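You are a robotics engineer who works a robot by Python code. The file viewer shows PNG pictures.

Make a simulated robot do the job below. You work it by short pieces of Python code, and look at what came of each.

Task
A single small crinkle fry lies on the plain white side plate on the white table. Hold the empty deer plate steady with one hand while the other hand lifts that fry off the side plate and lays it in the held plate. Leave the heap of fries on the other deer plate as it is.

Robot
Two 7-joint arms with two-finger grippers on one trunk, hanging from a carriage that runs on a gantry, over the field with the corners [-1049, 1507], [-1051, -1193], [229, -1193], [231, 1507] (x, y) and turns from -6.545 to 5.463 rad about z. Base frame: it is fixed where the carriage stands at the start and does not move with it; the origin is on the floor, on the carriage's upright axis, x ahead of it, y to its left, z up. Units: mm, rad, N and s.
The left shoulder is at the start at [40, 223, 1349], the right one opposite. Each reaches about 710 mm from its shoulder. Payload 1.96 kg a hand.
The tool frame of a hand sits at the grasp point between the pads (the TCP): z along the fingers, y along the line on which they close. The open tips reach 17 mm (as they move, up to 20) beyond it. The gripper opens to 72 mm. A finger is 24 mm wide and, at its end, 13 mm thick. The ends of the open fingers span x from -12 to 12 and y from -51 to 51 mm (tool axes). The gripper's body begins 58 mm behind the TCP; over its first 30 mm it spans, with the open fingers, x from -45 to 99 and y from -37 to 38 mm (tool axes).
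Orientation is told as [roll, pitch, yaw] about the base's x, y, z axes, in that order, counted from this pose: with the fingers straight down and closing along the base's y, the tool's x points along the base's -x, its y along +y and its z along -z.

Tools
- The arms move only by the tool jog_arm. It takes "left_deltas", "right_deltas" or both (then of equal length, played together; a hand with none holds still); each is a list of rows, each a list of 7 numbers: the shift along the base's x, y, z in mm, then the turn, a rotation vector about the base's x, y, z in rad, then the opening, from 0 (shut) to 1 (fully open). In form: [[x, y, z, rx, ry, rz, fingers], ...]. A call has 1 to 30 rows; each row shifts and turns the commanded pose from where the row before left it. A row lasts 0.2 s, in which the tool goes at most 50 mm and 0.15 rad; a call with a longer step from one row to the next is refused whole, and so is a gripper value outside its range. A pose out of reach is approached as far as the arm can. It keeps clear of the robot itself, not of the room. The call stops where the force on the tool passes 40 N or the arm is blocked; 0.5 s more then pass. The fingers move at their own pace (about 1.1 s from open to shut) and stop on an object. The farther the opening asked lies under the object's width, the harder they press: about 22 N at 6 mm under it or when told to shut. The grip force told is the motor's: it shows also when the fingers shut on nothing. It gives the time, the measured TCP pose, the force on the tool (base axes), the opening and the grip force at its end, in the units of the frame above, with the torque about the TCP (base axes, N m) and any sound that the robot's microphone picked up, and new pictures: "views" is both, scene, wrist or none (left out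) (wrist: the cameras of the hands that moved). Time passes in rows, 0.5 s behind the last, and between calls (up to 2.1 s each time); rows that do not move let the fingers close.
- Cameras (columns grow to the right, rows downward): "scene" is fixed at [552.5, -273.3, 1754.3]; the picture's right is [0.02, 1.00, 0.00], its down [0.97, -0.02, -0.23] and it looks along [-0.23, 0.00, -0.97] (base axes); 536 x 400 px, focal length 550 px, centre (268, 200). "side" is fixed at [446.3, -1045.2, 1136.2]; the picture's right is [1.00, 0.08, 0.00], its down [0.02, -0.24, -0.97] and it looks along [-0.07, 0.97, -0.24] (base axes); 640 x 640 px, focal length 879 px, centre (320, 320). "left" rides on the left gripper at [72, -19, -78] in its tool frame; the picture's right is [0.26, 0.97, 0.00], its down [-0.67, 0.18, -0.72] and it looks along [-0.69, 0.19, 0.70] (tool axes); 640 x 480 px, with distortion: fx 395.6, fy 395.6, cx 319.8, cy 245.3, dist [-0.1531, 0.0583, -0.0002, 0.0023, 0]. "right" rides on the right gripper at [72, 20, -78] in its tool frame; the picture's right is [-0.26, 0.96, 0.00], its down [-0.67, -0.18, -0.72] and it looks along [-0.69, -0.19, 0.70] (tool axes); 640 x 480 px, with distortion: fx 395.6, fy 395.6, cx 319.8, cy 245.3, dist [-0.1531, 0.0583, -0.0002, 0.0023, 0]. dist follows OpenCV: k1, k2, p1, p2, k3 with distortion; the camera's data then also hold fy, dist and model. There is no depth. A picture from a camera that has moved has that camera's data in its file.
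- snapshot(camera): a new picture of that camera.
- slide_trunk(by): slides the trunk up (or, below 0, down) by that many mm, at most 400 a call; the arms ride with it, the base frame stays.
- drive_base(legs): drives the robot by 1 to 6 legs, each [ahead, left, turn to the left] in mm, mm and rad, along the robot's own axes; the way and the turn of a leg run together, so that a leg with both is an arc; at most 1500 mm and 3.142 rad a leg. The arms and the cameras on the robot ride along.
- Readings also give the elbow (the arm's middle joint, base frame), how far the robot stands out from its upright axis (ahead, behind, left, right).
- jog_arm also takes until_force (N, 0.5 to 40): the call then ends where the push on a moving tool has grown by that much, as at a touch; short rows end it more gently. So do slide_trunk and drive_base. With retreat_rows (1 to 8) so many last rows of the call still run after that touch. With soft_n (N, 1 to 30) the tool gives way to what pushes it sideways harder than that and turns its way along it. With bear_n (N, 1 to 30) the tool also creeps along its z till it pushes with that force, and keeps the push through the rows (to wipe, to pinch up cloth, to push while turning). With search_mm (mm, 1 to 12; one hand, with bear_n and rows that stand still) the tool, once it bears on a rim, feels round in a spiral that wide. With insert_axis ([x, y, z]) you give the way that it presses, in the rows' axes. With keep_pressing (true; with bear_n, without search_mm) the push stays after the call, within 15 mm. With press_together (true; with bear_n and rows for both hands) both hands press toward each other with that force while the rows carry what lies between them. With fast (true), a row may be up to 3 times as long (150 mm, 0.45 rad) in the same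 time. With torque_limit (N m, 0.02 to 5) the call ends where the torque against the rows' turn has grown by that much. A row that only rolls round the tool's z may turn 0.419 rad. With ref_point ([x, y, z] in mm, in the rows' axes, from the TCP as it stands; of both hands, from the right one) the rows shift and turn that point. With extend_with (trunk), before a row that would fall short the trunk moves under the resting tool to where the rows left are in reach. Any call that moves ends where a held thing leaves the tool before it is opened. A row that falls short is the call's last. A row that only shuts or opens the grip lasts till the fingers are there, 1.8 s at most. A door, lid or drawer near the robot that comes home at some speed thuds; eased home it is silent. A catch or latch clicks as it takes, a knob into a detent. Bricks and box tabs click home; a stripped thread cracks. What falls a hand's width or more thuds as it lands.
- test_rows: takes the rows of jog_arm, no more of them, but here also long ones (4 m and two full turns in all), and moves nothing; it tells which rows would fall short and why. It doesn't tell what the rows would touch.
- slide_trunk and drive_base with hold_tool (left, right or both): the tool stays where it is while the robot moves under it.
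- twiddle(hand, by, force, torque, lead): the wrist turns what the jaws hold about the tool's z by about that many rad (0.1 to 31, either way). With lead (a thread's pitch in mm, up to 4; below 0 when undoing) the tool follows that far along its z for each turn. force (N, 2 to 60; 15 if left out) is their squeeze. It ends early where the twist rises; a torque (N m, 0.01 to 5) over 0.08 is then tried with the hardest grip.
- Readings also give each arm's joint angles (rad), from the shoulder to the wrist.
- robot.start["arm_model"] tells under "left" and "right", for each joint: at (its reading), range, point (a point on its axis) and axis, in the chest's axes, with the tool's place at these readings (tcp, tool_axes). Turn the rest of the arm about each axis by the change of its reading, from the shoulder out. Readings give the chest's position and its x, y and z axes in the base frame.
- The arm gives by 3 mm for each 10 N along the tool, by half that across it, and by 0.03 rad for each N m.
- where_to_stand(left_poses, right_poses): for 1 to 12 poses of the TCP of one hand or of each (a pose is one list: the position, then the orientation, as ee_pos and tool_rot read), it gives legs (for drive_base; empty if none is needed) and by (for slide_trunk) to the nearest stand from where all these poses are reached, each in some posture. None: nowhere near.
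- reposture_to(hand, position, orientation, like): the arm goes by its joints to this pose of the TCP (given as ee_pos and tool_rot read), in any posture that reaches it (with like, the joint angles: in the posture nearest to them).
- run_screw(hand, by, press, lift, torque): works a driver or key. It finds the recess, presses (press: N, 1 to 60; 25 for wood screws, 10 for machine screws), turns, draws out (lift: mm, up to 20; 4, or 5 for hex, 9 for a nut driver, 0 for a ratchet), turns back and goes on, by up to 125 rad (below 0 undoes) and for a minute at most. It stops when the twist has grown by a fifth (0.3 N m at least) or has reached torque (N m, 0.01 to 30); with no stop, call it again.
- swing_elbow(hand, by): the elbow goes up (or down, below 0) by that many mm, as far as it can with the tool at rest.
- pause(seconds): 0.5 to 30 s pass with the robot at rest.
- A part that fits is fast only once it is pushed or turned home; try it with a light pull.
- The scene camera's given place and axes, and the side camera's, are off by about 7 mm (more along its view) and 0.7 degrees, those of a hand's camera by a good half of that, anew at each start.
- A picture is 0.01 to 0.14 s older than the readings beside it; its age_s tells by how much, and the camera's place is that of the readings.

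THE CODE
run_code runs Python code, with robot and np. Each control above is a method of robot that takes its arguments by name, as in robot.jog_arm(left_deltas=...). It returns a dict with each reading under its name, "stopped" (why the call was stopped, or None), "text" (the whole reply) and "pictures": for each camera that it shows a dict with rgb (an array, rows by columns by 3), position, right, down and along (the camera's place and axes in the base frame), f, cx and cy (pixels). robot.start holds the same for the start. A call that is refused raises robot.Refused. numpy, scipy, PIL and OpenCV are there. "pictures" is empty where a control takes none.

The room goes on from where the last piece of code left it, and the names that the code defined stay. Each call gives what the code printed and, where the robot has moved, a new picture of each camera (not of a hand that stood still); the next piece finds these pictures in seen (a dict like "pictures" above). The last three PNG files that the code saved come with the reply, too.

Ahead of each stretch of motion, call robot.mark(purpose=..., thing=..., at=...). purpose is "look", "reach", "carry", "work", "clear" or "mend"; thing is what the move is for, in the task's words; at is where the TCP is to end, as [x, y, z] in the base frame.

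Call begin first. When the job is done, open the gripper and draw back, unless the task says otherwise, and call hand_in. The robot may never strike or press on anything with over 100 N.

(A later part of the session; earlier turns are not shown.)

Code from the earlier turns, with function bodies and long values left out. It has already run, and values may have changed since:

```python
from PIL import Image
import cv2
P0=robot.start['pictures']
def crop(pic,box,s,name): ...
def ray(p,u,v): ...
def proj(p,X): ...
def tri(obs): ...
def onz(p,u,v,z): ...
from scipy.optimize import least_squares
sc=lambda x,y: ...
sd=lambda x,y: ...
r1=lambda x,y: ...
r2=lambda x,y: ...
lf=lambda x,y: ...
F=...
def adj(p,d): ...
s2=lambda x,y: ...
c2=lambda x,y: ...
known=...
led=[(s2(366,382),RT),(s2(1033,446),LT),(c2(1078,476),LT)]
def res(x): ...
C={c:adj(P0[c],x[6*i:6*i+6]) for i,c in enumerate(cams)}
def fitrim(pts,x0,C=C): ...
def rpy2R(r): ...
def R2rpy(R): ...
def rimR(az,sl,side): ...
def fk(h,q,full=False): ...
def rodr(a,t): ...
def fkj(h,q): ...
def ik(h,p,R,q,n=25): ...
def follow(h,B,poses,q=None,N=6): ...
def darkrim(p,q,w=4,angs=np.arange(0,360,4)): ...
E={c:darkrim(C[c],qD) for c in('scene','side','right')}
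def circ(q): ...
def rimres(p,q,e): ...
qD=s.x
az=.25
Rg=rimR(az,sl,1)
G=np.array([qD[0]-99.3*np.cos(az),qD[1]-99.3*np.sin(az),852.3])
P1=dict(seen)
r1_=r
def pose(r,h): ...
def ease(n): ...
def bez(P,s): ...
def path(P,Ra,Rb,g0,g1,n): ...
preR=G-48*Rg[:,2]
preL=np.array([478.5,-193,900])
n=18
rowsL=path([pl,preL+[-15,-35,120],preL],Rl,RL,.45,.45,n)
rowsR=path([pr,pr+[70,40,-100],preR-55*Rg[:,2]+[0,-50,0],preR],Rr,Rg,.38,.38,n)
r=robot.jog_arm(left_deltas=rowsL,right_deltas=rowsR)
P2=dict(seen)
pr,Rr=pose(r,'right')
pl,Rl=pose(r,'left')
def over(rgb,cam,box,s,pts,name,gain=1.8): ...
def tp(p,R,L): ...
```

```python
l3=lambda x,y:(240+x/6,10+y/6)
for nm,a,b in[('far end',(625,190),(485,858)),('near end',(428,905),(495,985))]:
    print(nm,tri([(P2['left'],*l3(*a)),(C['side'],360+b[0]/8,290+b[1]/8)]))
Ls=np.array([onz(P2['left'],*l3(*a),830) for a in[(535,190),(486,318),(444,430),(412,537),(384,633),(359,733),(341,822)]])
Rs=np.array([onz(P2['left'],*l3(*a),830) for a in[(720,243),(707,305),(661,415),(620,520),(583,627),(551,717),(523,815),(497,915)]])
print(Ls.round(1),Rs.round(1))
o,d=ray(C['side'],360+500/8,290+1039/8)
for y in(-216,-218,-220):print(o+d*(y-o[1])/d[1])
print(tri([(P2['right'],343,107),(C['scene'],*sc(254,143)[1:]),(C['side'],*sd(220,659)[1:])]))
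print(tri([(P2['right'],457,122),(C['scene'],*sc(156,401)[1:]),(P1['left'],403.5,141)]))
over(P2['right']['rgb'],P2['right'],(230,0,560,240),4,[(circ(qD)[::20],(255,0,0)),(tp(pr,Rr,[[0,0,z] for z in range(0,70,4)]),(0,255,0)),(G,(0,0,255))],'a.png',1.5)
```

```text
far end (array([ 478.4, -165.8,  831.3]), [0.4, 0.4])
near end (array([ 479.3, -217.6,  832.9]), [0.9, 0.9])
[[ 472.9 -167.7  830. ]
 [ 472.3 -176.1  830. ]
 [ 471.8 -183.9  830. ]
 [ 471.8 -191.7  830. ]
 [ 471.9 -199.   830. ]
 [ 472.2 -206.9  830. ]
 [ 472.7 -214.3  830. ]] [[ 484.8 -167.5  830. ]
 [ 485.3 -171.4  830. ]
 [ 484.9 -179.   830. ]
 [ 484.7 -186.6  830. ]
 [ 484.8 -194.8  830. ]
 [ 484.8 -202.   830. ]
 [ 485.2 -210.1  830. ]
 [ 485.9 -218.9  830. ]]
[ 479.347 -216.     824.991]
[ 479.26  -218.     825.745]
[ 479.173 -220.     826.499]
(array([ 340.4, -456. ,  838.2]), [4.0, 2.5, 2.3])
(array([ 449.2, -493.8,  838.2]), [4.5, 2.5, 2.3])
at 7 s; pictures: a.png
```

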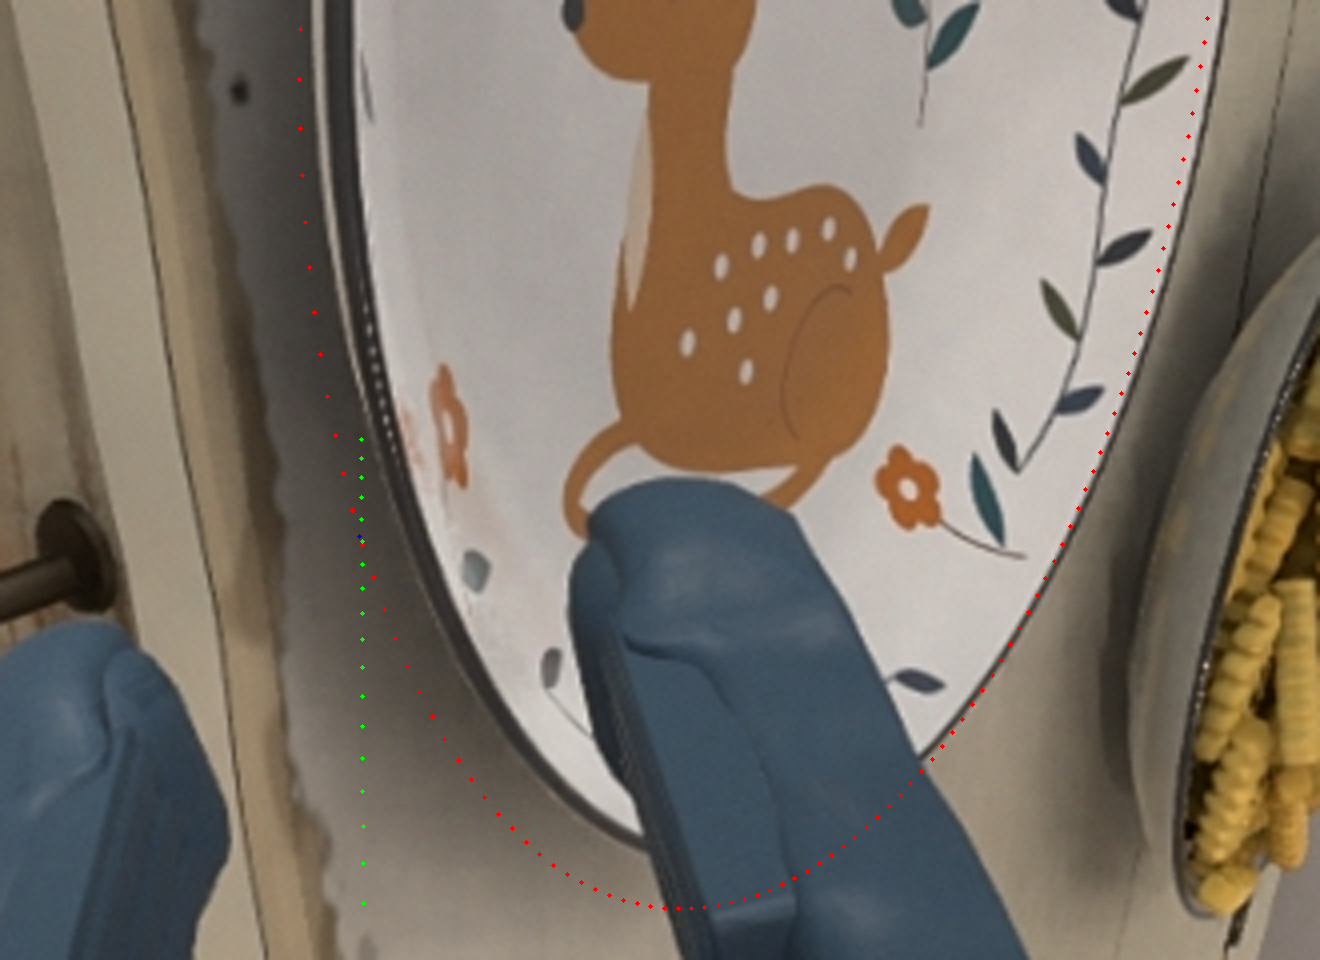

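```python
over(P1['left']['rgb'],P1['left'],(340,0,640,220),4,[],'a.png',1.5)
over(P2['scene']['rgb'],C['scene'],(100,100,250,250),8,[(tp(pr,Rr,[[x_,y,z] for x_ in(-12,12) for y in(-21.7,21.7) for z in(12,)]),(255,0,0))],'b.png',1.8)
a=np.vstack([P2['right']['rgb'][290:480,90:570],P2['left']['rgb'][290:480,90:570]])
Image.fromarray(cv2.resize(np.clip(a*1.8,0,255).astype(np.uint8),None,fx=3,fy=3,interpolation=cv2.INTER_CUBIC)).save('c.png')
```

```text
at 7 s; pictures: a.png, b.png, c.png
```

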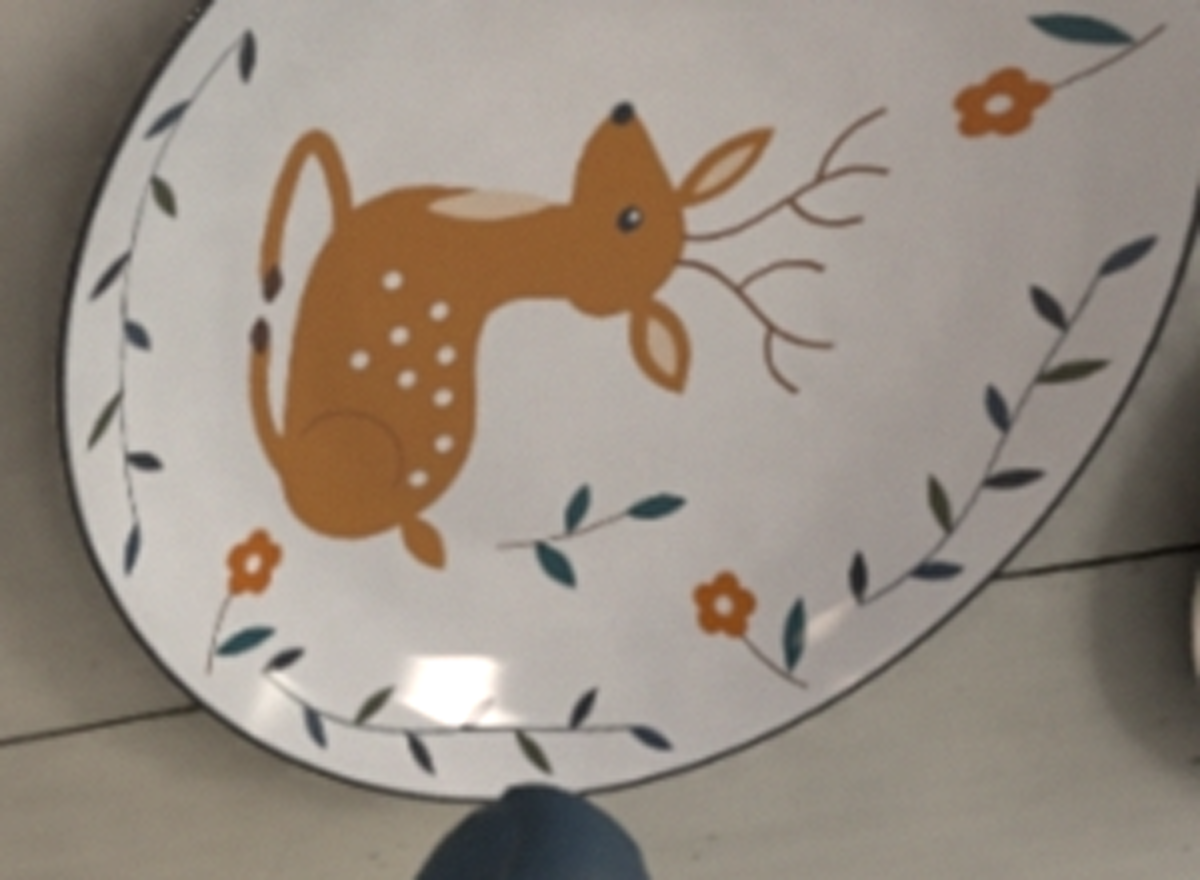

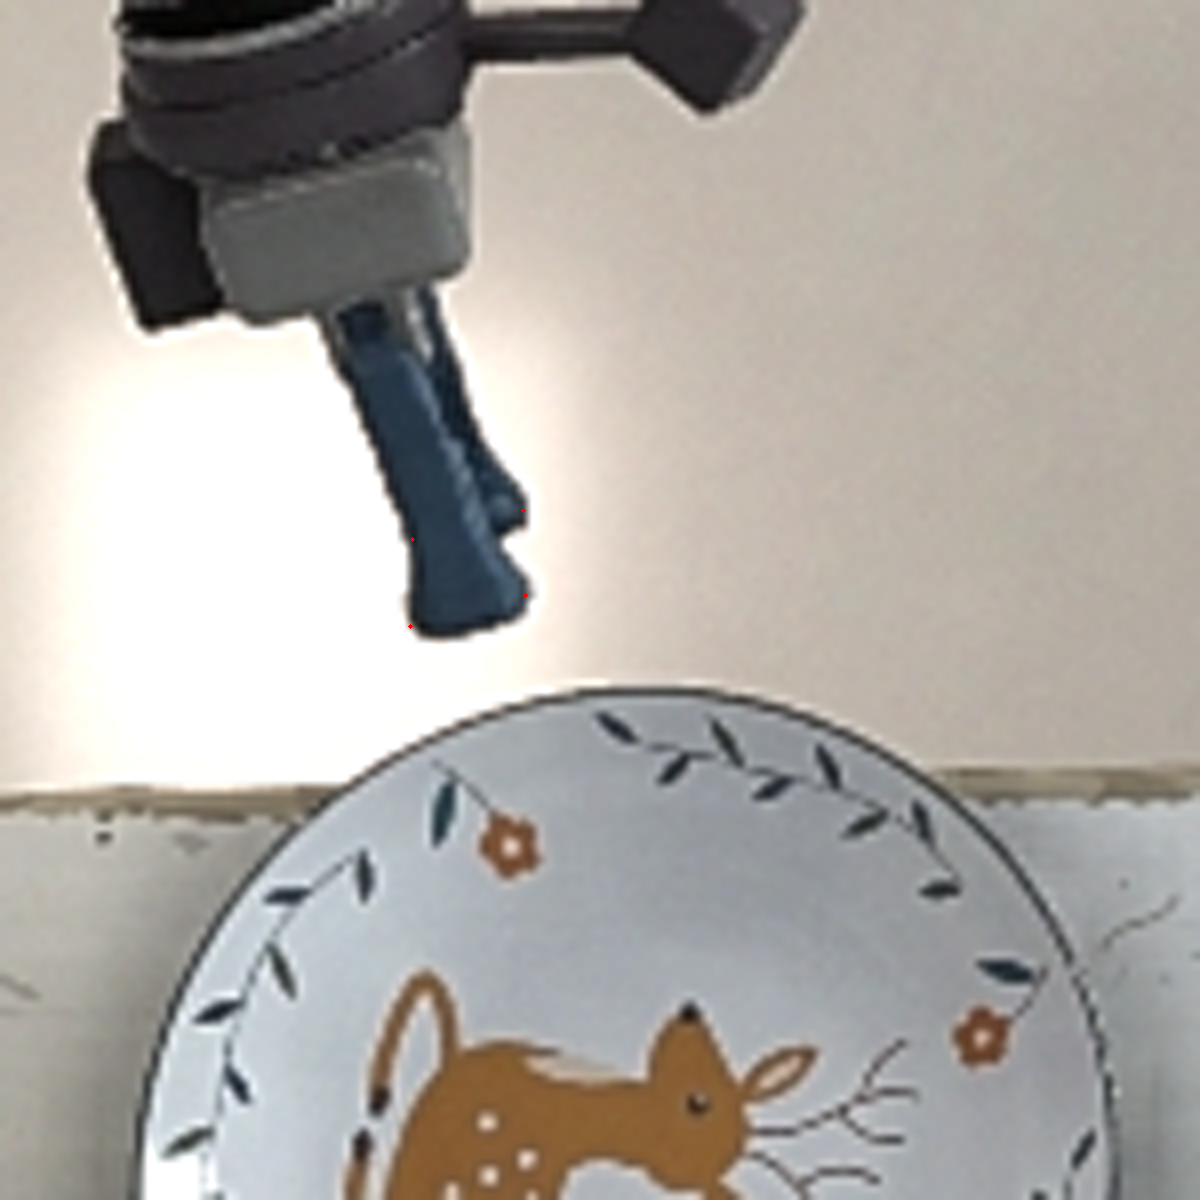

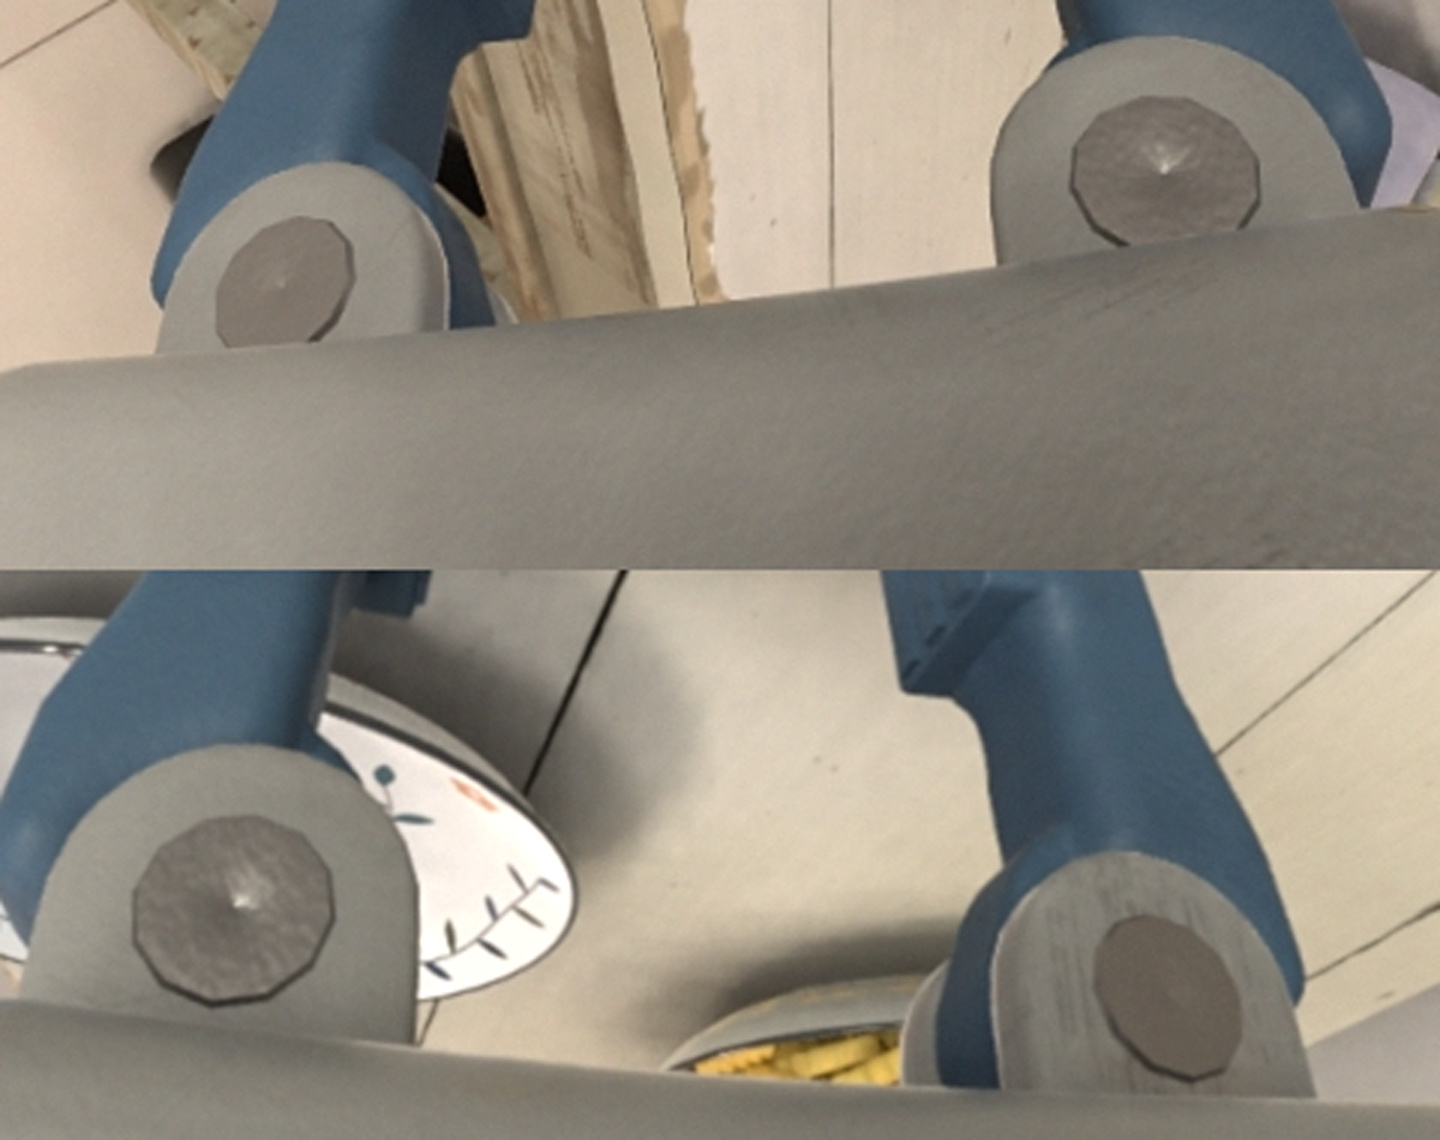

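```python
L1=lambda x,y:('left1',340+x/4,y/4);R2=lambda x,y:('right2',230+x/4,y/4);L2=lambda x,y:('left2',90+x/3,290+(y-570)/3)
F2={k:list(v) for k,v in F.items()}
F2['flA']+=[L1(999,103),('left2',67.5,371)];F2['flB']+=[L1(724,604),L2(474,795)];F2['flC']+=[R2(449,428)];F2['eye']+=[L1(629,218)];F2['nose']+=[L1(622,112),R2(573,10)]
F2['tail']+=[L1(443,569),R2(928,205)];F2['leaf']+=[L1(656,506),L2(385,775)];F2['spot']+=[L1(417,478),R2(850,258)];F2['lf2']+=[L1(1128,256)]
F2['flD']=[sc(156,401),L1(254,563),R2(909,488)];F2['sp2']=[sc(244,281),L1(392,280),R2(688,343),sd(527,728)]
F2['fry']+=[('left2',*l3(500,575))]
views={'scene':(P0['scene'],0,np.eye(3)),'side':(P0['side'],1,np.eye(3)),'right':(P0['right'],2,pose(robot.start,'right')[1]),'left':(P0['left'],3,pose(robot.start,'left')[1]),
'left1':(P1['left'],3,pose(r1_,'left')[1]),'right2':(P2['right'],2,Rr),'left2':(P2['left'],3,Rl)}
def adjt(p,d,R): return adj(p,np.r_[R@d[:3],R@d[3:]])
names=list(F2);X0=np.array([tri([(views[c][0],u,v) for c,u,v in F2[k]])[0] for k in names])
sa=lambda x,y:('side',60+x/5,350+y/5);sb=lambda x,y:('side',360+x/8,290+y/8)
hubs=[(('right2',90+281/3,290+285/3),pr,Rr,1,-1),(('right2',90+1164/3,290+170/3),pr,Rr,1,1),(L2(236,904),pl,Rl,1,-1),(L2(1172,994),pl,Rl,1,1),
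(sb(297,47),pl,Rl,-1,-1),(sb(708,51),pl,Rl,-1,1),(sa(333,210),pr,Rr,-1,1)]
known2=known+[(sb(294,575),tp(pl,Rl,[-6,-23.9,19.5]),.7),(sb(681,584),tp(pl,Rl,[-6,23.9,19.5]),.7),(('scene',100+469/8,100+611/8),tp(pr,Rr,[0,21.7,12]),.5)]
def res2(x):
    Cc={c:adjt(p,x[6*i:6*i+6],R) for c,(p,i,R) in views.items()};r=[]
    for i in range(4):
        s=1 if i<2 else .55
        r+=list(x[6*i:6*i+3]/(5*s))+list(x[6*i+3:6*i+6]/(.008*s))
    X=x[31:].reshape(-1,3)
    for k,Xk in zip(names,X):
        for c,u,v in F2[k]: r+=list((proj(Cc[c],Xk)[0]-[u,v])/((1. if k=='fry' else .4)*(2.5 if c[-1] in'12' else 1)))
    for (c,u,v),Xk,s in known2: r+=list((proj(Cc[c],Xk)[0]-[u,v])/s/1.5)
    for (c,u,v),T in led: r+=list((proj(Cc[c],T+x[24:27])[0]-[u,v])/.7)
    for (c,u,v),p,R,sx,sy in hubs: r+=list((proj(Cc[c],tp(p,R,[x[27] if sx>0 else x[30],sy*x[28],x[29]]))[0]-[u,v])/.7)
    r.append((x[27]+x[30])/3)
    r.append((X[0,2]-X[names.index('scr'),2])/.3)
    return np.array(r)
S=least_squares(res2,np.r_[np.zeros(24),[-7,-36,72],[12,26,-49,-12],X0.ravel()],x_scale='jac');xs=S.x
print(S.cost,xs[:24].reshape(4,6),xs[24:31])
C2={c:adjt(p,xs[6*i:6*i+6],R) for c,(p,i,R) in views.items()}
for k,Xk in zip(names,xs[31:].reshape(-1,3)): print(k,Xk.round(1))
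E2=dict(E);E2['right2']=np.array([R2(*a)[1:] for a in[(339,20),(345,200),(380,400),(437,600),(520,745),(620,835),(1000,675),(1150,330),(1218,20)]])
E2['left1']=np.array([L1(*a)[1:] for a in[(205,5),(100,185),(60,400),(130,635),(480,800),(800,725),(1050,520),(1190,270)]])
s=least_squares(lambda q:np.concatenate([rimres(C2[c],q,E2[c]) for c in E2]),qD,loss='soft_l1',f_scale=.6,diff_step=1e-4);qD2=s.x;print(qD,qD2,s.fun[-17:])
```

```text
1399.9160279667224 [[ 4.803 -5.048 -6.156 -0.004  0.009  0.004]
 [-1.922  1.871 11.046 -0.013  0.006  0.005]
 [-2.944 -3.671 -0.443 -0.001 -0.004 -0.01 ]
 [-4.526  0.615  9.981 -0.016  0.011  0.   ]] [ -5.191 -36.422  72.567   8.875  25.31  -48.928   2.906]
nail [323.5 -54.5 817.6]
flA [ 378.7 -359.3  846.2]
flB [ 478.9 -392.5  837.2]
flC [ 338.2 -455.4  840.3]
eye [ 392.6 -415.8  830.6]
nose [ 372.8 -418.4  830.8]
fry [ 476.2 -190.3  826.7]
tail [ 461.2 -452.3  831.4]
scr [ 368.6 -107.2  817.6]
leaf [ 456.8 -405.8  828.9]
spot [ 439.1 -456.7  830.3]
lf2 [ 407.3 -333.5  851.4]
flD [ 446.4 -492.8  838.7]
sp2 [ 395.6 -460.1  830.8]
[ 411.037 -429.109  854.418  101.009] [ 409.473 -426.348  856.952  100.129] [-1.106 -1.677 -0.222 -0.518  0.873  1.785 -1.685  1.118  3.185 -0.316 -0.515  0.02   0.195  2.748  0.532 -0.665 -1.549]
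at 7 s; pictures: none, as the robot has not moved
```

```python
F2['flA'].pop();F2['flC'].append(('left2',67.5,371))
S=least_squares(res2,xs,x_scale='jac',loss='soft_l1');xs=S.x
print(S.cost,xs[:24].reshape(4,6),xs[24:31],np.sort(np.abs(S.fun))[-8:])
C2={c:adjt(p,xs[6*i:6*i+6],R) for c,(p,i,R) in views.items()}
for k,Xk in zip(names,xs[31:].reshape(-1,3)): print(k,Xk.round(1))
s=least_squares(lambda q:np.concatenate([rimres(C2[c],q,E2[c]) for c in E2]),qD,loss='soft_l1',f_scale=.6,diff_step=1e-4);qD2=s.x;print(qD,qD2,s.fun[-17:])
for nm,a,b in[('far end',(625,190),(485,858)),('near end',(428,905),(495,985))]:
    print(nm,tri([(C2['left2'],*l3(*a)),(C2['side'],360+b[0]/8,290+b[1]/8)]))
o,d=ray(C2['side'],360+500/8,290+1039/8)
for y in(-216,-218,-220):print(o+d*(y-o[1])/d[1])
```

```text
21.747871468076134 [[-2.908 -3.381 -0.723 -0.008 -0.004  0.003]
 [-2.374 -7.229  4.718 -0.003 -0.004  0.004]
 [-4.996 -3.2   -2.72  -0.002 -0.003  0.001]
 [-4.526  1.006  7.408 -0.004 -0.003 -0.   ]] [ -6.365 -37.264  72.054   8.438  25.07  -51.968 -11.108] [1.164 1.267 1.275 1.446 1.502 1.646 1.817 2.694]
nail [327.7 -57.1 820.4]
flA [ 384.1 -358.4  837.5]
flB [ 481.7 -396.9  837.4]
flC [ 341.  -459.3  837.6]
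eye [ 395.8 -419.3  828.8]
nose [ 375.9 -421.6  828.8]
fry [ 479.1 -193.6  830.3]
tail [ 464.6 -456.5  830.1]
scr [ 373.  -110.2  820.3]
leaf [ 459.5 -410.3  828.8]
spot [ 442.4 -460.9  828.8]
lf2 [ 410.6 -336.3  850.3]
flD [ 450.  -497.1  837.6]
sp2 [ 398.9 -464.   828.7]
[ 411.037 -429.109  854.418  101.009] [ 412.526 -430.055  855.053  100.985] [-0.363 -1.12  -0.022 -0.876 -0.144  0.092 -2.943 -0.587  0.598  1.06   0.829  0.8   -0.44   0.863 -0.773 -1.247 -1.735]
far end (array([ 479.3, -168.2,  832.7]), [0.9, 0.9])
near end (array([ 480.3, -217.6,  833.4]), [0.4, 0.4])
[ 480.844 -216.     825.553]
[ 480.756 -218.     826.307]
[ 480.668 -220.     827.061]
at 7 s; pictures: none, as the robot has not moved
```

```python
qq=.75*qD2+.25*qD
G=np.array([qq[0]-99.3*np.cos(az),qq[1]-99.3*np.sin(az),qq[2]-2.1])+1.5*Rg[:,2]
rows=path([pr,G],Rr,Rg,.38,.25,8)
robot.mark(purpose='reach',thing='empty deer plate',at=G.round(1).tolist())
r=robot.jog_arm(right_deltas=rows,until_force=6)
print(G,r['stopped'],r['right_ee_pos'],r['right_contact_force'],r['right_opening'])
if r['stopped'] is None:
    robot.mark(purpose='work',thing='hold the empty deer plate steady',at=G.round(1).tolist())
    r=robot.jog_arm(right_deltas=[[0,0,0,0,0,0,0]]*2);print(r['text'])
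```

```text
[ 317.021 -454.11   851.79 ] None [316.2, -454.8, 852.3] [-0.9, 0.3, 0.4] 17.8
time: 10.9
left_ee_pos: [477.4, -193.2, 898.6]
left_tool_rot: [0.003, 0.003, -1.552]
left_contact_force: [-0.3, 0.8, 0.5]
left_mean force: [-0.13, -0.1, -0.23]
left_moment: [0.02, 0.0, 0.01]
left_opening: 31.8
left_grip_force: 0.1
left_joint angles: [1.709, 0.672, 0.058, 1.756, 0.145, 0.079, -1.698]
left_elbow: [465.6, -165.1, 1343.5]
right_ee_pos: [316.5, -454.7, 852.5]
right_tool_rot: [0.837, -0.004, -1.322]
right_contact_force: [0.3, 0.1, 0.8]
right_mean force: [0.18, 0.27, 0.88]
right_moment: [-0.04, 0.0, 0.05]
right_opening: 4.1
right_grip_force: 20.2
right_joint angles: [0.923, -0.063, 0.543, 1.389, -0.464, 0.892, 0.101]
right_elbow: [172.8, -663.6, 1168.0]
right joints allow a turn about the tool's z of: [4.887, -3.84]
trunk travel left (down, up): [-668.0, 172.0]
robot x, y, heading: [67.5, -381.2, -0.504]
stands out: [328.0, 94.0, 450.0, 280.0]
chest position: [64.3, -383.5, 1344.4]
chest axes: [[0.8758, -0.4827, 0.0001], [0.4827, 0.8758, 0.0001], [-0.0001, 0.0, 1.0]]
at 11 s; pictures: scene, right, side
```

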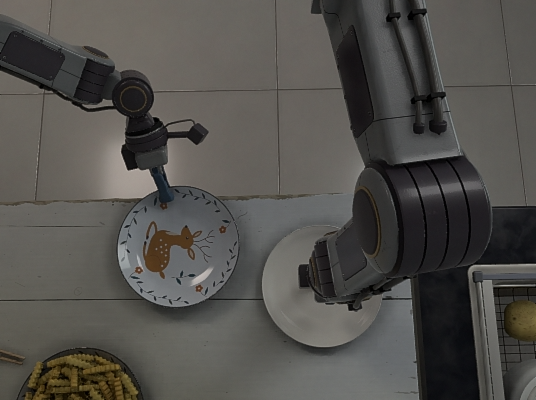

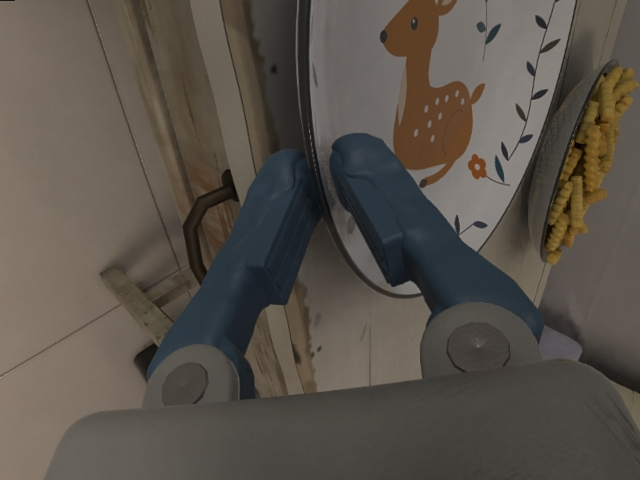

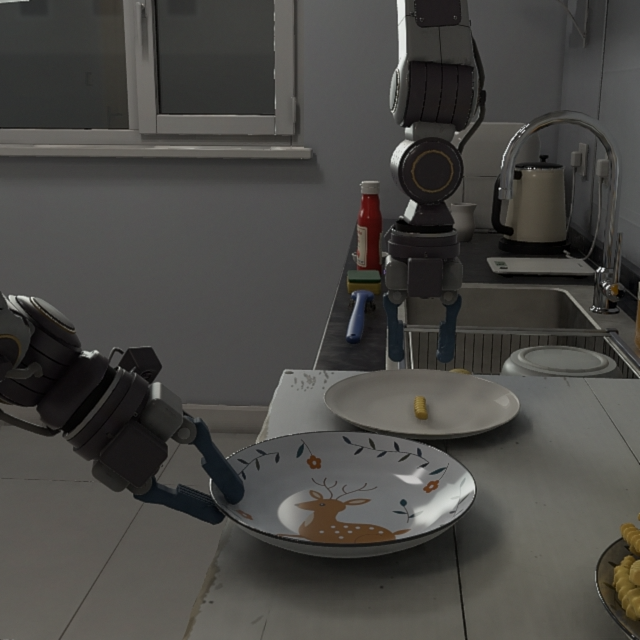

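```python
pl,Rl=pose(r,'left');GF=np.array([478.4,-193.3,845.0])
rows=path([pl,GF],Rl,rpy2R([0,0,-np.pi/2+.01]),.38,.38,8)
robot.mark(purpose='reach',thing='crinkle fry on the side plate',at=GF.tolist())
r=robot.jog_arm(left_deltas=rows,until_force=3,views='both');print(r['text'])
over(r['pictures']['side']['rgb'],C['side'],(370,350,470,450),10,[],'a.png')
```

```text
time: 13.6
left_ee_pos: [479.0, -194.2, 847.0]
left_tool_rot: [0.003, 0.002, -1.561]
left_contact_force: [1.1, 1.0, -0.4]
left_moment: [0.01, -0.01, 0.01]
left_opening: 27.1
left_grip_force: 0.0
left_joint angles: [1.459, 0.613, 0.136, 1.529, 0.072, 0.052, -1.676]
left_elbow: [462.6, -179.6, 1294.1]
right_ee_pos: [316.5, -454.7, 852.5]
right_tool_rot: [0.835, -0.003, -1.322]
right_contact_force: [1.4, 0.2, 1.6]
right_moment: [-0.06, 0.02, 0.03]
right_opening: 4.1
right_grip_force: 20.1
right_joint angles: [0.923, -0.063, 0.545, 1.389, -0.463, 0.892, 0.101]
right_elbow: [172.8, -663.6, 1168.0]
left joints allow a turn about the tool's z of: [3.491, -5.411]
trunk travel left (down, up): [-668.0, 172.0]
robot x, y, heading: [67.5, -381.2, -0.504]
stands out: [327.0, 94.0, 444.0, 280.0]
chest position: [64.3, -383.5, 1344.4]
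chest axes: [[0.8758, -0.4827, 0.0001], [0.4827, 0.8758, 0.0001], [-0.0001, 0.0, 1.0]]
Traceback (most recent call last):
  File "code19", line 6, in <module>
    over(r['pictures']['side']['rgb'],C['side'],(370,350,470,450),10,[],'a.png')
         ~~~~~~~~~~~~~^^^^^^^^
KeyError: 'side'
at 14 s; pictures: scene, left, side
```

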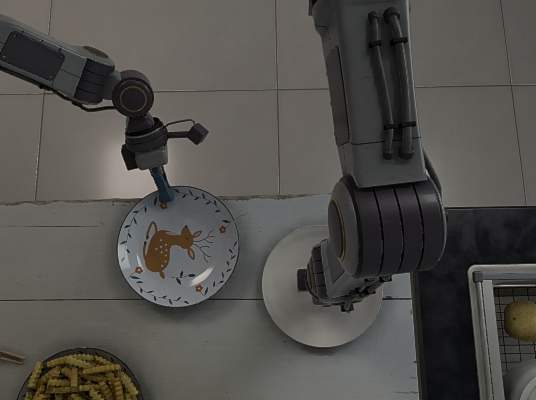

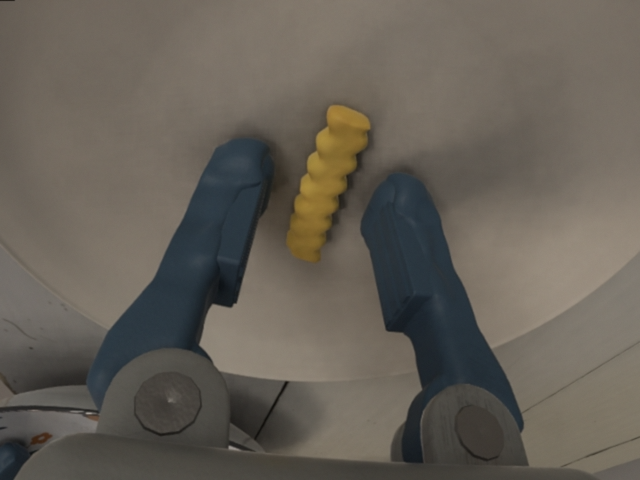

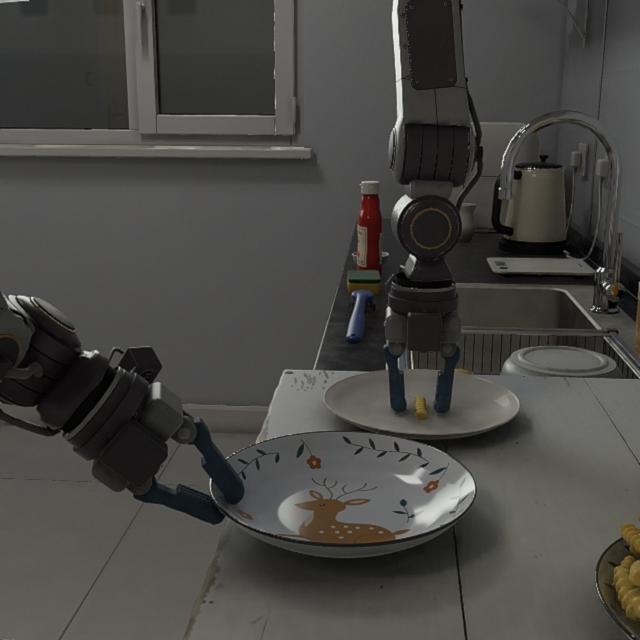

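```python
cmdL=preL+GF-pl;print(cmdL)
pl,Rl=pose(r,'left');P3=dict(seen)
over(seen['side']['rgb'],C['side'],(370,350,470,450),10,[([[x_,-200,825.5] for x_ in range(450,511,5)],(255,0,0))],'a.png')
c3=adjt(P3['left'],xs[18:24],Rl)
print(tri([(C2['left2'],*l3(625,190)),(c3,349,115),(C2['side'],360+485/8,290+858/8)]),tri([(C2['left2'],*l3(625,190)),(c3,349,115)]))
```

```text
[ 479.5 -193.1  846.4]
(array([ 479. , -167.9,  832.4]), [0.8, 0.7, 1.2]) (array([ 479.2, -169.3,  828.5]), [0.2, 0.2])
at 14 s; pictures: a.png
```

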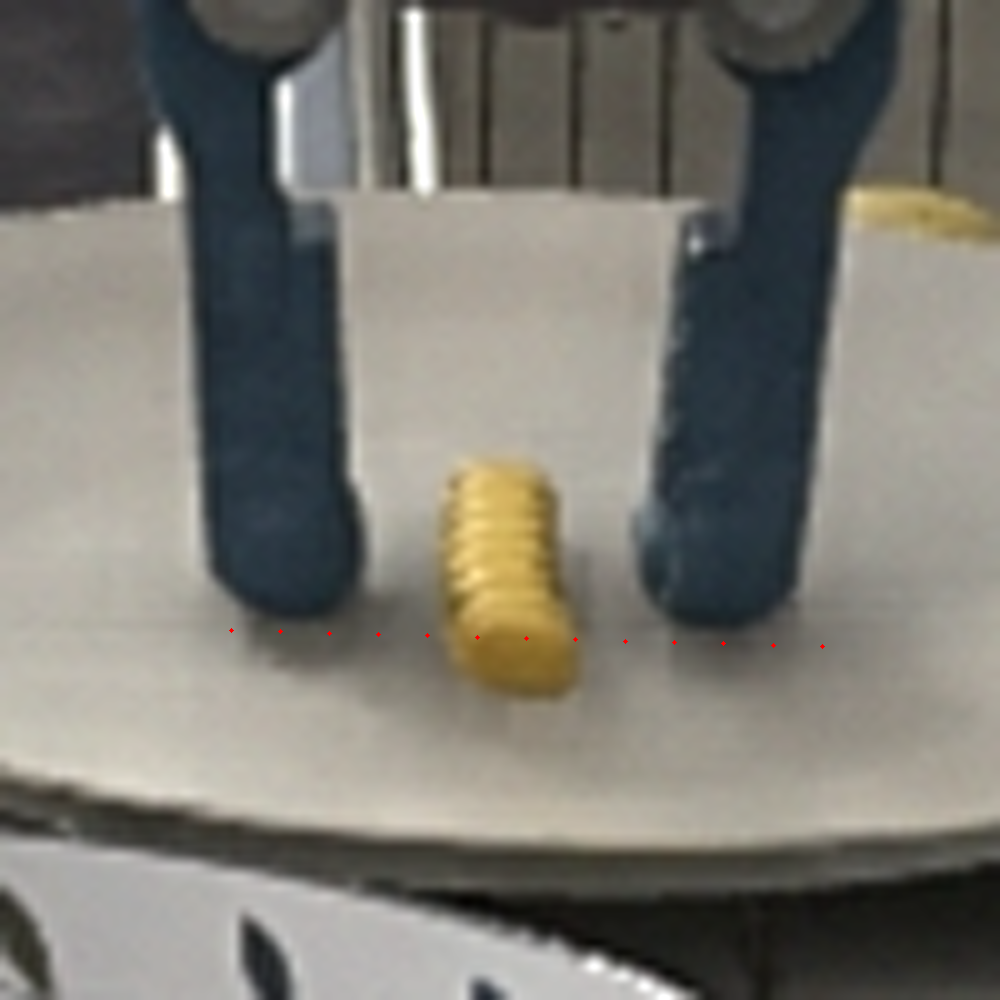

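```python
robot.mark(purpose='reach',thing='crinkle fry on the side plate',at=[479,-194,844.8])
r=robot.jog_arm(left_deltas=[[0,0,-1.4,0,0,0,.28],[0,0,-.8,0,0,0,.2],[0,0,0,0,0,0,.115],[0,0,0,0,0,0,.115]]);cmdL=cmdL+[0,0,-2.2]
print(r['text'])
over(robot.snapshot(camera='side')['pictures']['side']['rgb'],C['side'],(370,350,470,450),10,[],'a.png')
```

```text
time: 14.9
left_ee_pos: [479.5, -192.9, 845.9]
left_tool_rot: [0.003, 0.002, -1.561]
left_contact_force: [-0.6, 0.7, 5.6]
left_mean force: [0.17, -0.06, 5.41]
left_moment: [-0.01, 0.02, -0.02]
left_opening: 9.8
left_grip_force: 11.1
left_joint angles: [1.45, 0.611, 0.138, 1.52, 0.07, 0.051, -1.674]
left_elbow: [463.0, -179.5, 1293.0]
right_ee_pos: [316.5, -454.6, 852.5]
right_tool_rot: [0.835, -0.003, -1.322]
right_contact_force: [0.3, 0.6, 0.9]
right_mean force: [0.26, 0.33, 0.73]
right_moment: [-0.09, -0.02, 0.02]
right_opening: 4.1
right_grip_force: 20.4
right_joint angles: [0.923, -0.061, 0.545, 1.389, -0.464, 0.892, 0.101]
right_elbow: [172.8, -663.6, 1168.0]
left joints allow a turn about the tool's z of: [3.665, -5.411]
trunk travel left (down, up): [-668.0, 172.0]
robot x, y, heading: [67.5, -381.2, -0.504]
stands out: [327.0, 94.0, 445.0, 280.0]
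chest position: [64.4, -383.4, 1344.5]
chest axes: [[0.8758, -0.4827, 0.0002], [0.4827, 0.8758, 0.0002], [-0.0003, -0.0001, 1.0]]
at 15 s; pictures: scene, left, side, a.png
```

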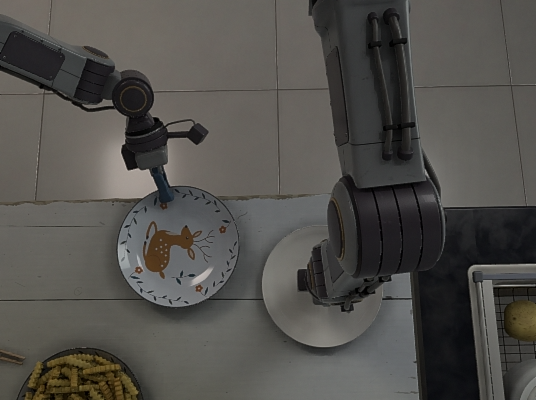

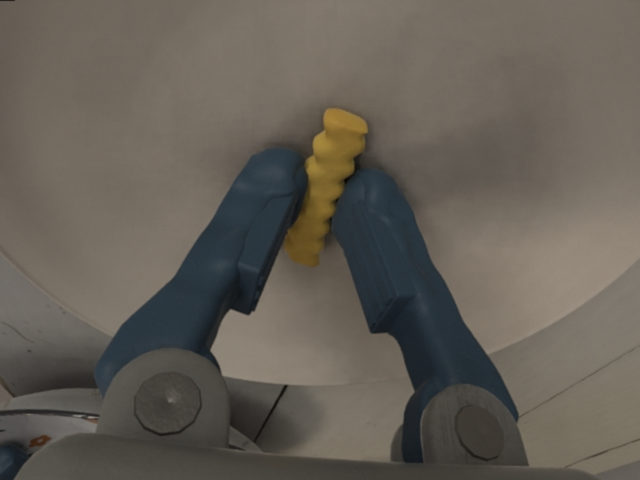

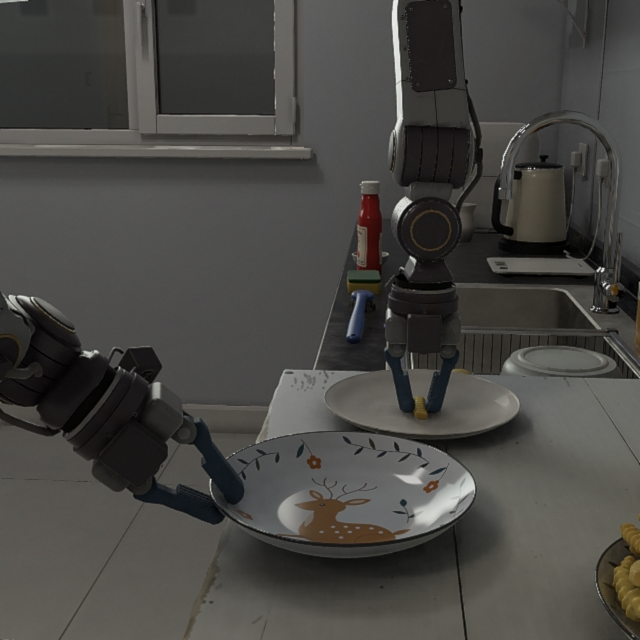

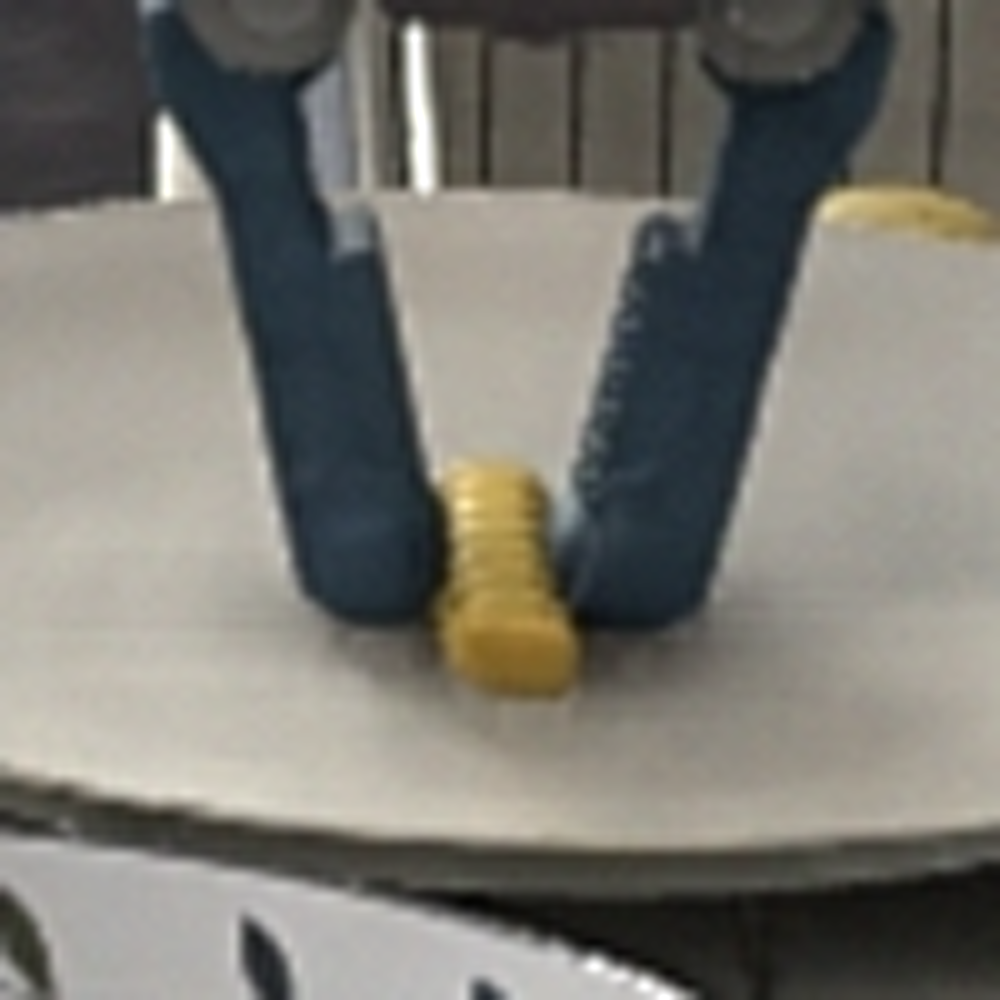

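```python
PL=np.array([413,-428,856.])
rows=path([cmdL,cmdL+[0,0,95],PL+[0,0,80],PL],np.eye(3),np.eye(3),.115,.115,15)
t=robot.test_rows(left_deltas=rows+[[0,0,-8,0,0,0,.115]])['text'];print(t)
if 'every row is in reach' in t:
    robot.mark(purpose='carry',thing='crinkle fry into the held deer plate',at=[413,-428,848.5])
    r=robot.jog_arm(left_deltas=rows);cmdL=PL.copy();print(r['text'])
```

```text
every row is in reach
time: 18.4
left_ee_pos: [412.9, -429.4, 856.4]
left_tool_rot: [-0.001, -0.003, -1.562]
left_contact_force: [0.7, 0.4, 0.4]
left_moment: [-0.05, 0.02, -0.03]
left_opening: 9.8
left_grip_force: 10.5
left_joint angles: [1.419, 0.031, 0.478, 1.422, 0.464, 0.019, -1.155]
left_elbow: [429.0, -333.1, 1283.0]
right_ee_pos: [316.4, -454.6, 852.5]
right_tool_rot: [0.835, -0.003, -1.322]
right_contact_force: [0.4, -0.1, 0.6]
right_moment: [-0.05, 0.05, 0.01]
right_opening: 4.1
right_grip_force: 19.9
right_joint angles: [0.923, -0.059, 0.548, 1.393, -0.464, 0.892, 0.096]
right_elbow: [174.2, -664.8, 1169.5]
left joints allow a turn about the tool's z of: [2.269, -5.411]
trunk travel left (down, up): [-668.0, 172.0]
robot x, y, heading: [67.5, -381.2, -0.504]
stands out: [371.0, 94.0, 283.0, 280.0]
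chest position: [64.2, -383.5, 1343.9]
chest axes: [[0.8758, -0.4827, 0.0001], [0.4827, 0.8758, 0.0001], [-0.0001, -0.0001, 1.0]]
at 18 s; pictures: scene, left, side
```

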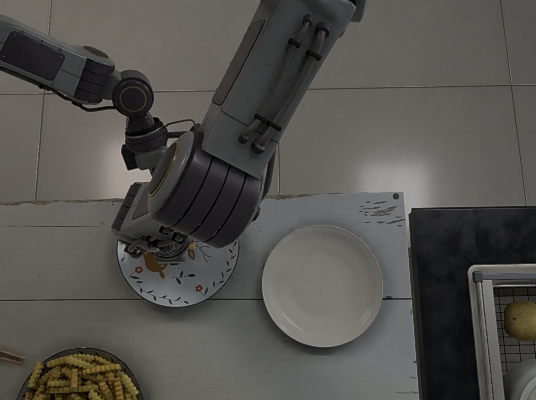

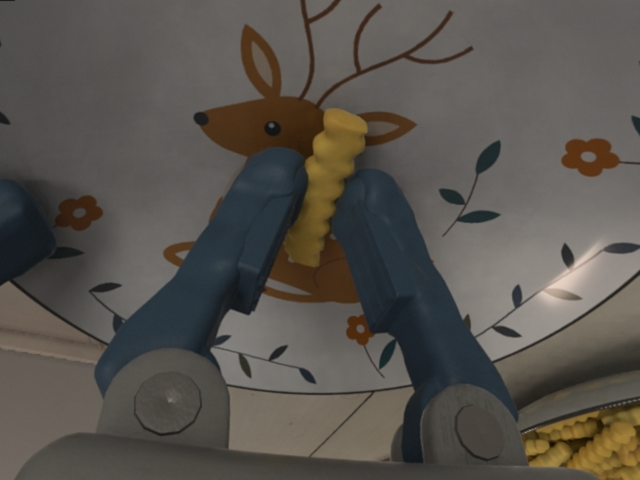

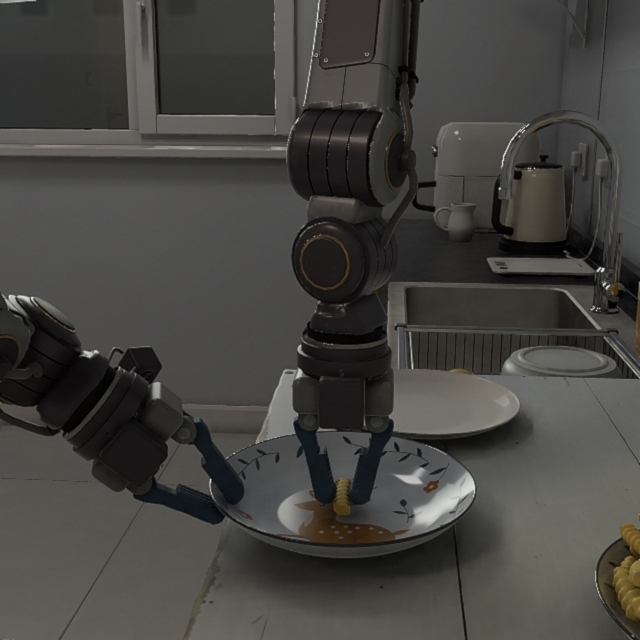

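```python
robot.mark(purpose='carry',thing='crinkle fry into the held deer plate',at=[413,-429,848.5])
r=robot.jog_arm(left_deltas=[[0,0,-d,0,0,0,.115] for d in(3,2.5,1.5,1,.7,.7,.6)],until_force=2);print(r['stopped']);print(r['text'])
```

```text
stopped in row 7 (left hand): the force on the tool changed by as much as was asked; the commanded pose now lies on the row's line, as far along as the tool got
time: 20.5
left_ee_pos: [412.9, -426.6, 845.2]
left_tool_rot: [-0.001, -0.003, -1.562]
left_contact_force: [-0.6, -0.2, 0.7]
left_moment: [0.04, 0.0, 0.01]
left_opening: 9.8
left_grip_force: 10.5
left_joint angles: [1.388, 0.021, 0.468, 1.381, 0.452, 0.014, -1.162]
left_elbow: [423.2, -336.4, 1270.4]
right_ee_pos: [316.4, -454.6, 852.5]
right_tool_rot: [0.835, -0.003, -1.322]
right_contact_force: [0.6, 0.8, 1.4]
right_moment: [-0.1, 0.03, 0.02]
right_opening: 4.1
right_grip_force: 19.9
right_joint angles: [0.923, -0.059, 0.548, 1.393, -0.464, 0.892, 0.096]
right_elbow: [174.2, -664.8, 1169.5]
left joints allow a turn about the tool's z of: [2.269, -5.585]
trunk travel left (down, up): [-667.0, 173.0]
robot x, y, heading: [67.5, -381.2, -0.504]
stands out: [370.0, 94.0, 282.0, 280.0]
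chest position: [64.2, -383.5, 1343.9]
chest axes: [[0.8758, -0.4827, 0.0001], [0.4827, 0.8758, 0.0001], [-0.0001, 0.0, 1.0]]
stopped in row 7 (left hand): the force on the tool changed by as much as was asked; the commanded pose now lies on the row's line, as far along as the tool got
at 21 s; pictures: scene, left, side
```

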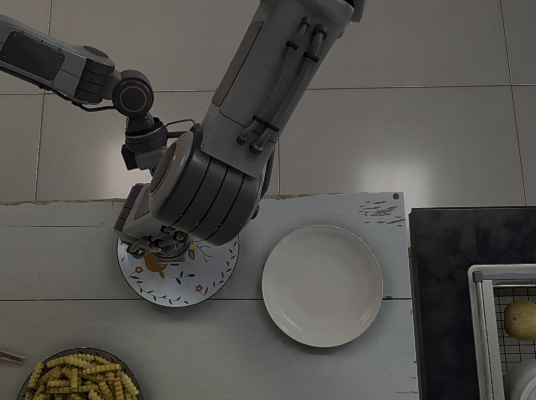

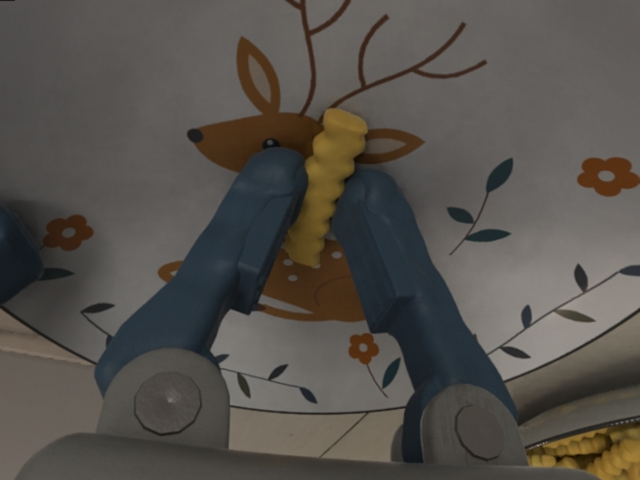

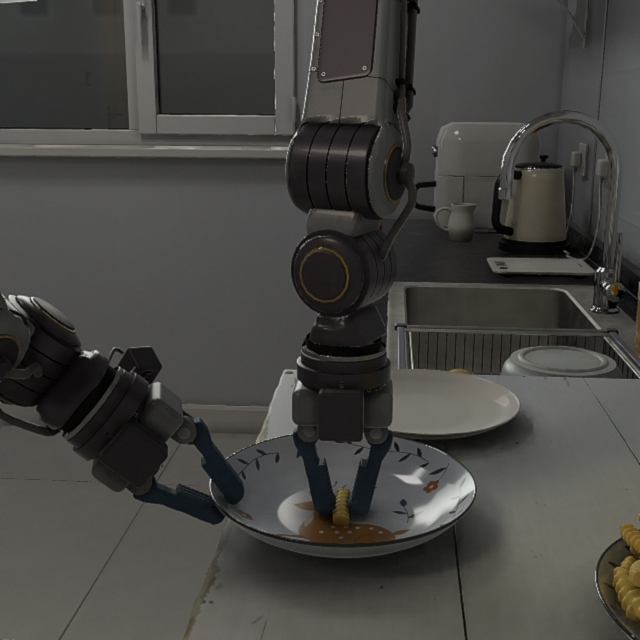

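```python
pl,Rl=pose(r,'left');EL=np.array([410,-250,990.]);p0=pl+[0,0,2]
rows=[[0,0,0,0,0,0,.25],[0,0,.7,0,0,0,.4],[0,0,1.3,0,0,0,.5]]+path([p0,p0+[0,0,110],EL],Rl,Rl,.5,1,10)
t=robot.test_rows(left_deltas=rows)['text'];print(t)
if 'every row is in reach' in t:
    robot.mark(purpose='clear',thing='crinkle fry',at=EL.tolist())
    r=robot.jog_arm(left_deltas=rows);print(r['text'])
```

```text
every row is in reach
time: 24.6
left_ee_pos: [408.7, -252.4, 992.3]
left_tool_rot: [0.0, 0.002, -1.564]
left_contact_force: [-0.8, 0.2, -0.3]
left_moment: [0.01, -0.01, 0.0]
left_opening: 71.5
left_grip_force: 0.1
left_joint angles: [2.058, 0.613, 0.129, 2.274, 0.405, 0.255, -1.452]
left_elbow: [455.2, -177.5, 1417.9]
right_ee_pos: [316.0, -454.8, 852.5]
right_tool_rot: [0.835, -0.001, -1.322]
right_contact_force: [-0.6, -0.3, 2.1]
right_moment: [-0.03, 0.05, 0.0]
right_opening: 4.1
right_grip_force: 20.3
right_joint angles: [0.923, -0.059, 0.548, 1.393, -0.466, 0.892, 0.096]
right_elbow: [174.2, -664.8, 1169.5]
left joints allow a turn about the tool's z of: [1.571, -4.538]
trunk travel left (down, up): [-667.0, 173.0]
robot x, y, heading: [67.5, -381.2, -0.504]
stands out: [312.0, 94.0, 440.0, 280.0]
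chest position: [64.1, -383.5, 1344.0]
chest axes: [[0.8758, -0.4827, 0.0], [0.4827, 0.8758, 0.0], [0.0, 0.0, 1.0]]
at 25 s; pictures: scene, left, side
```

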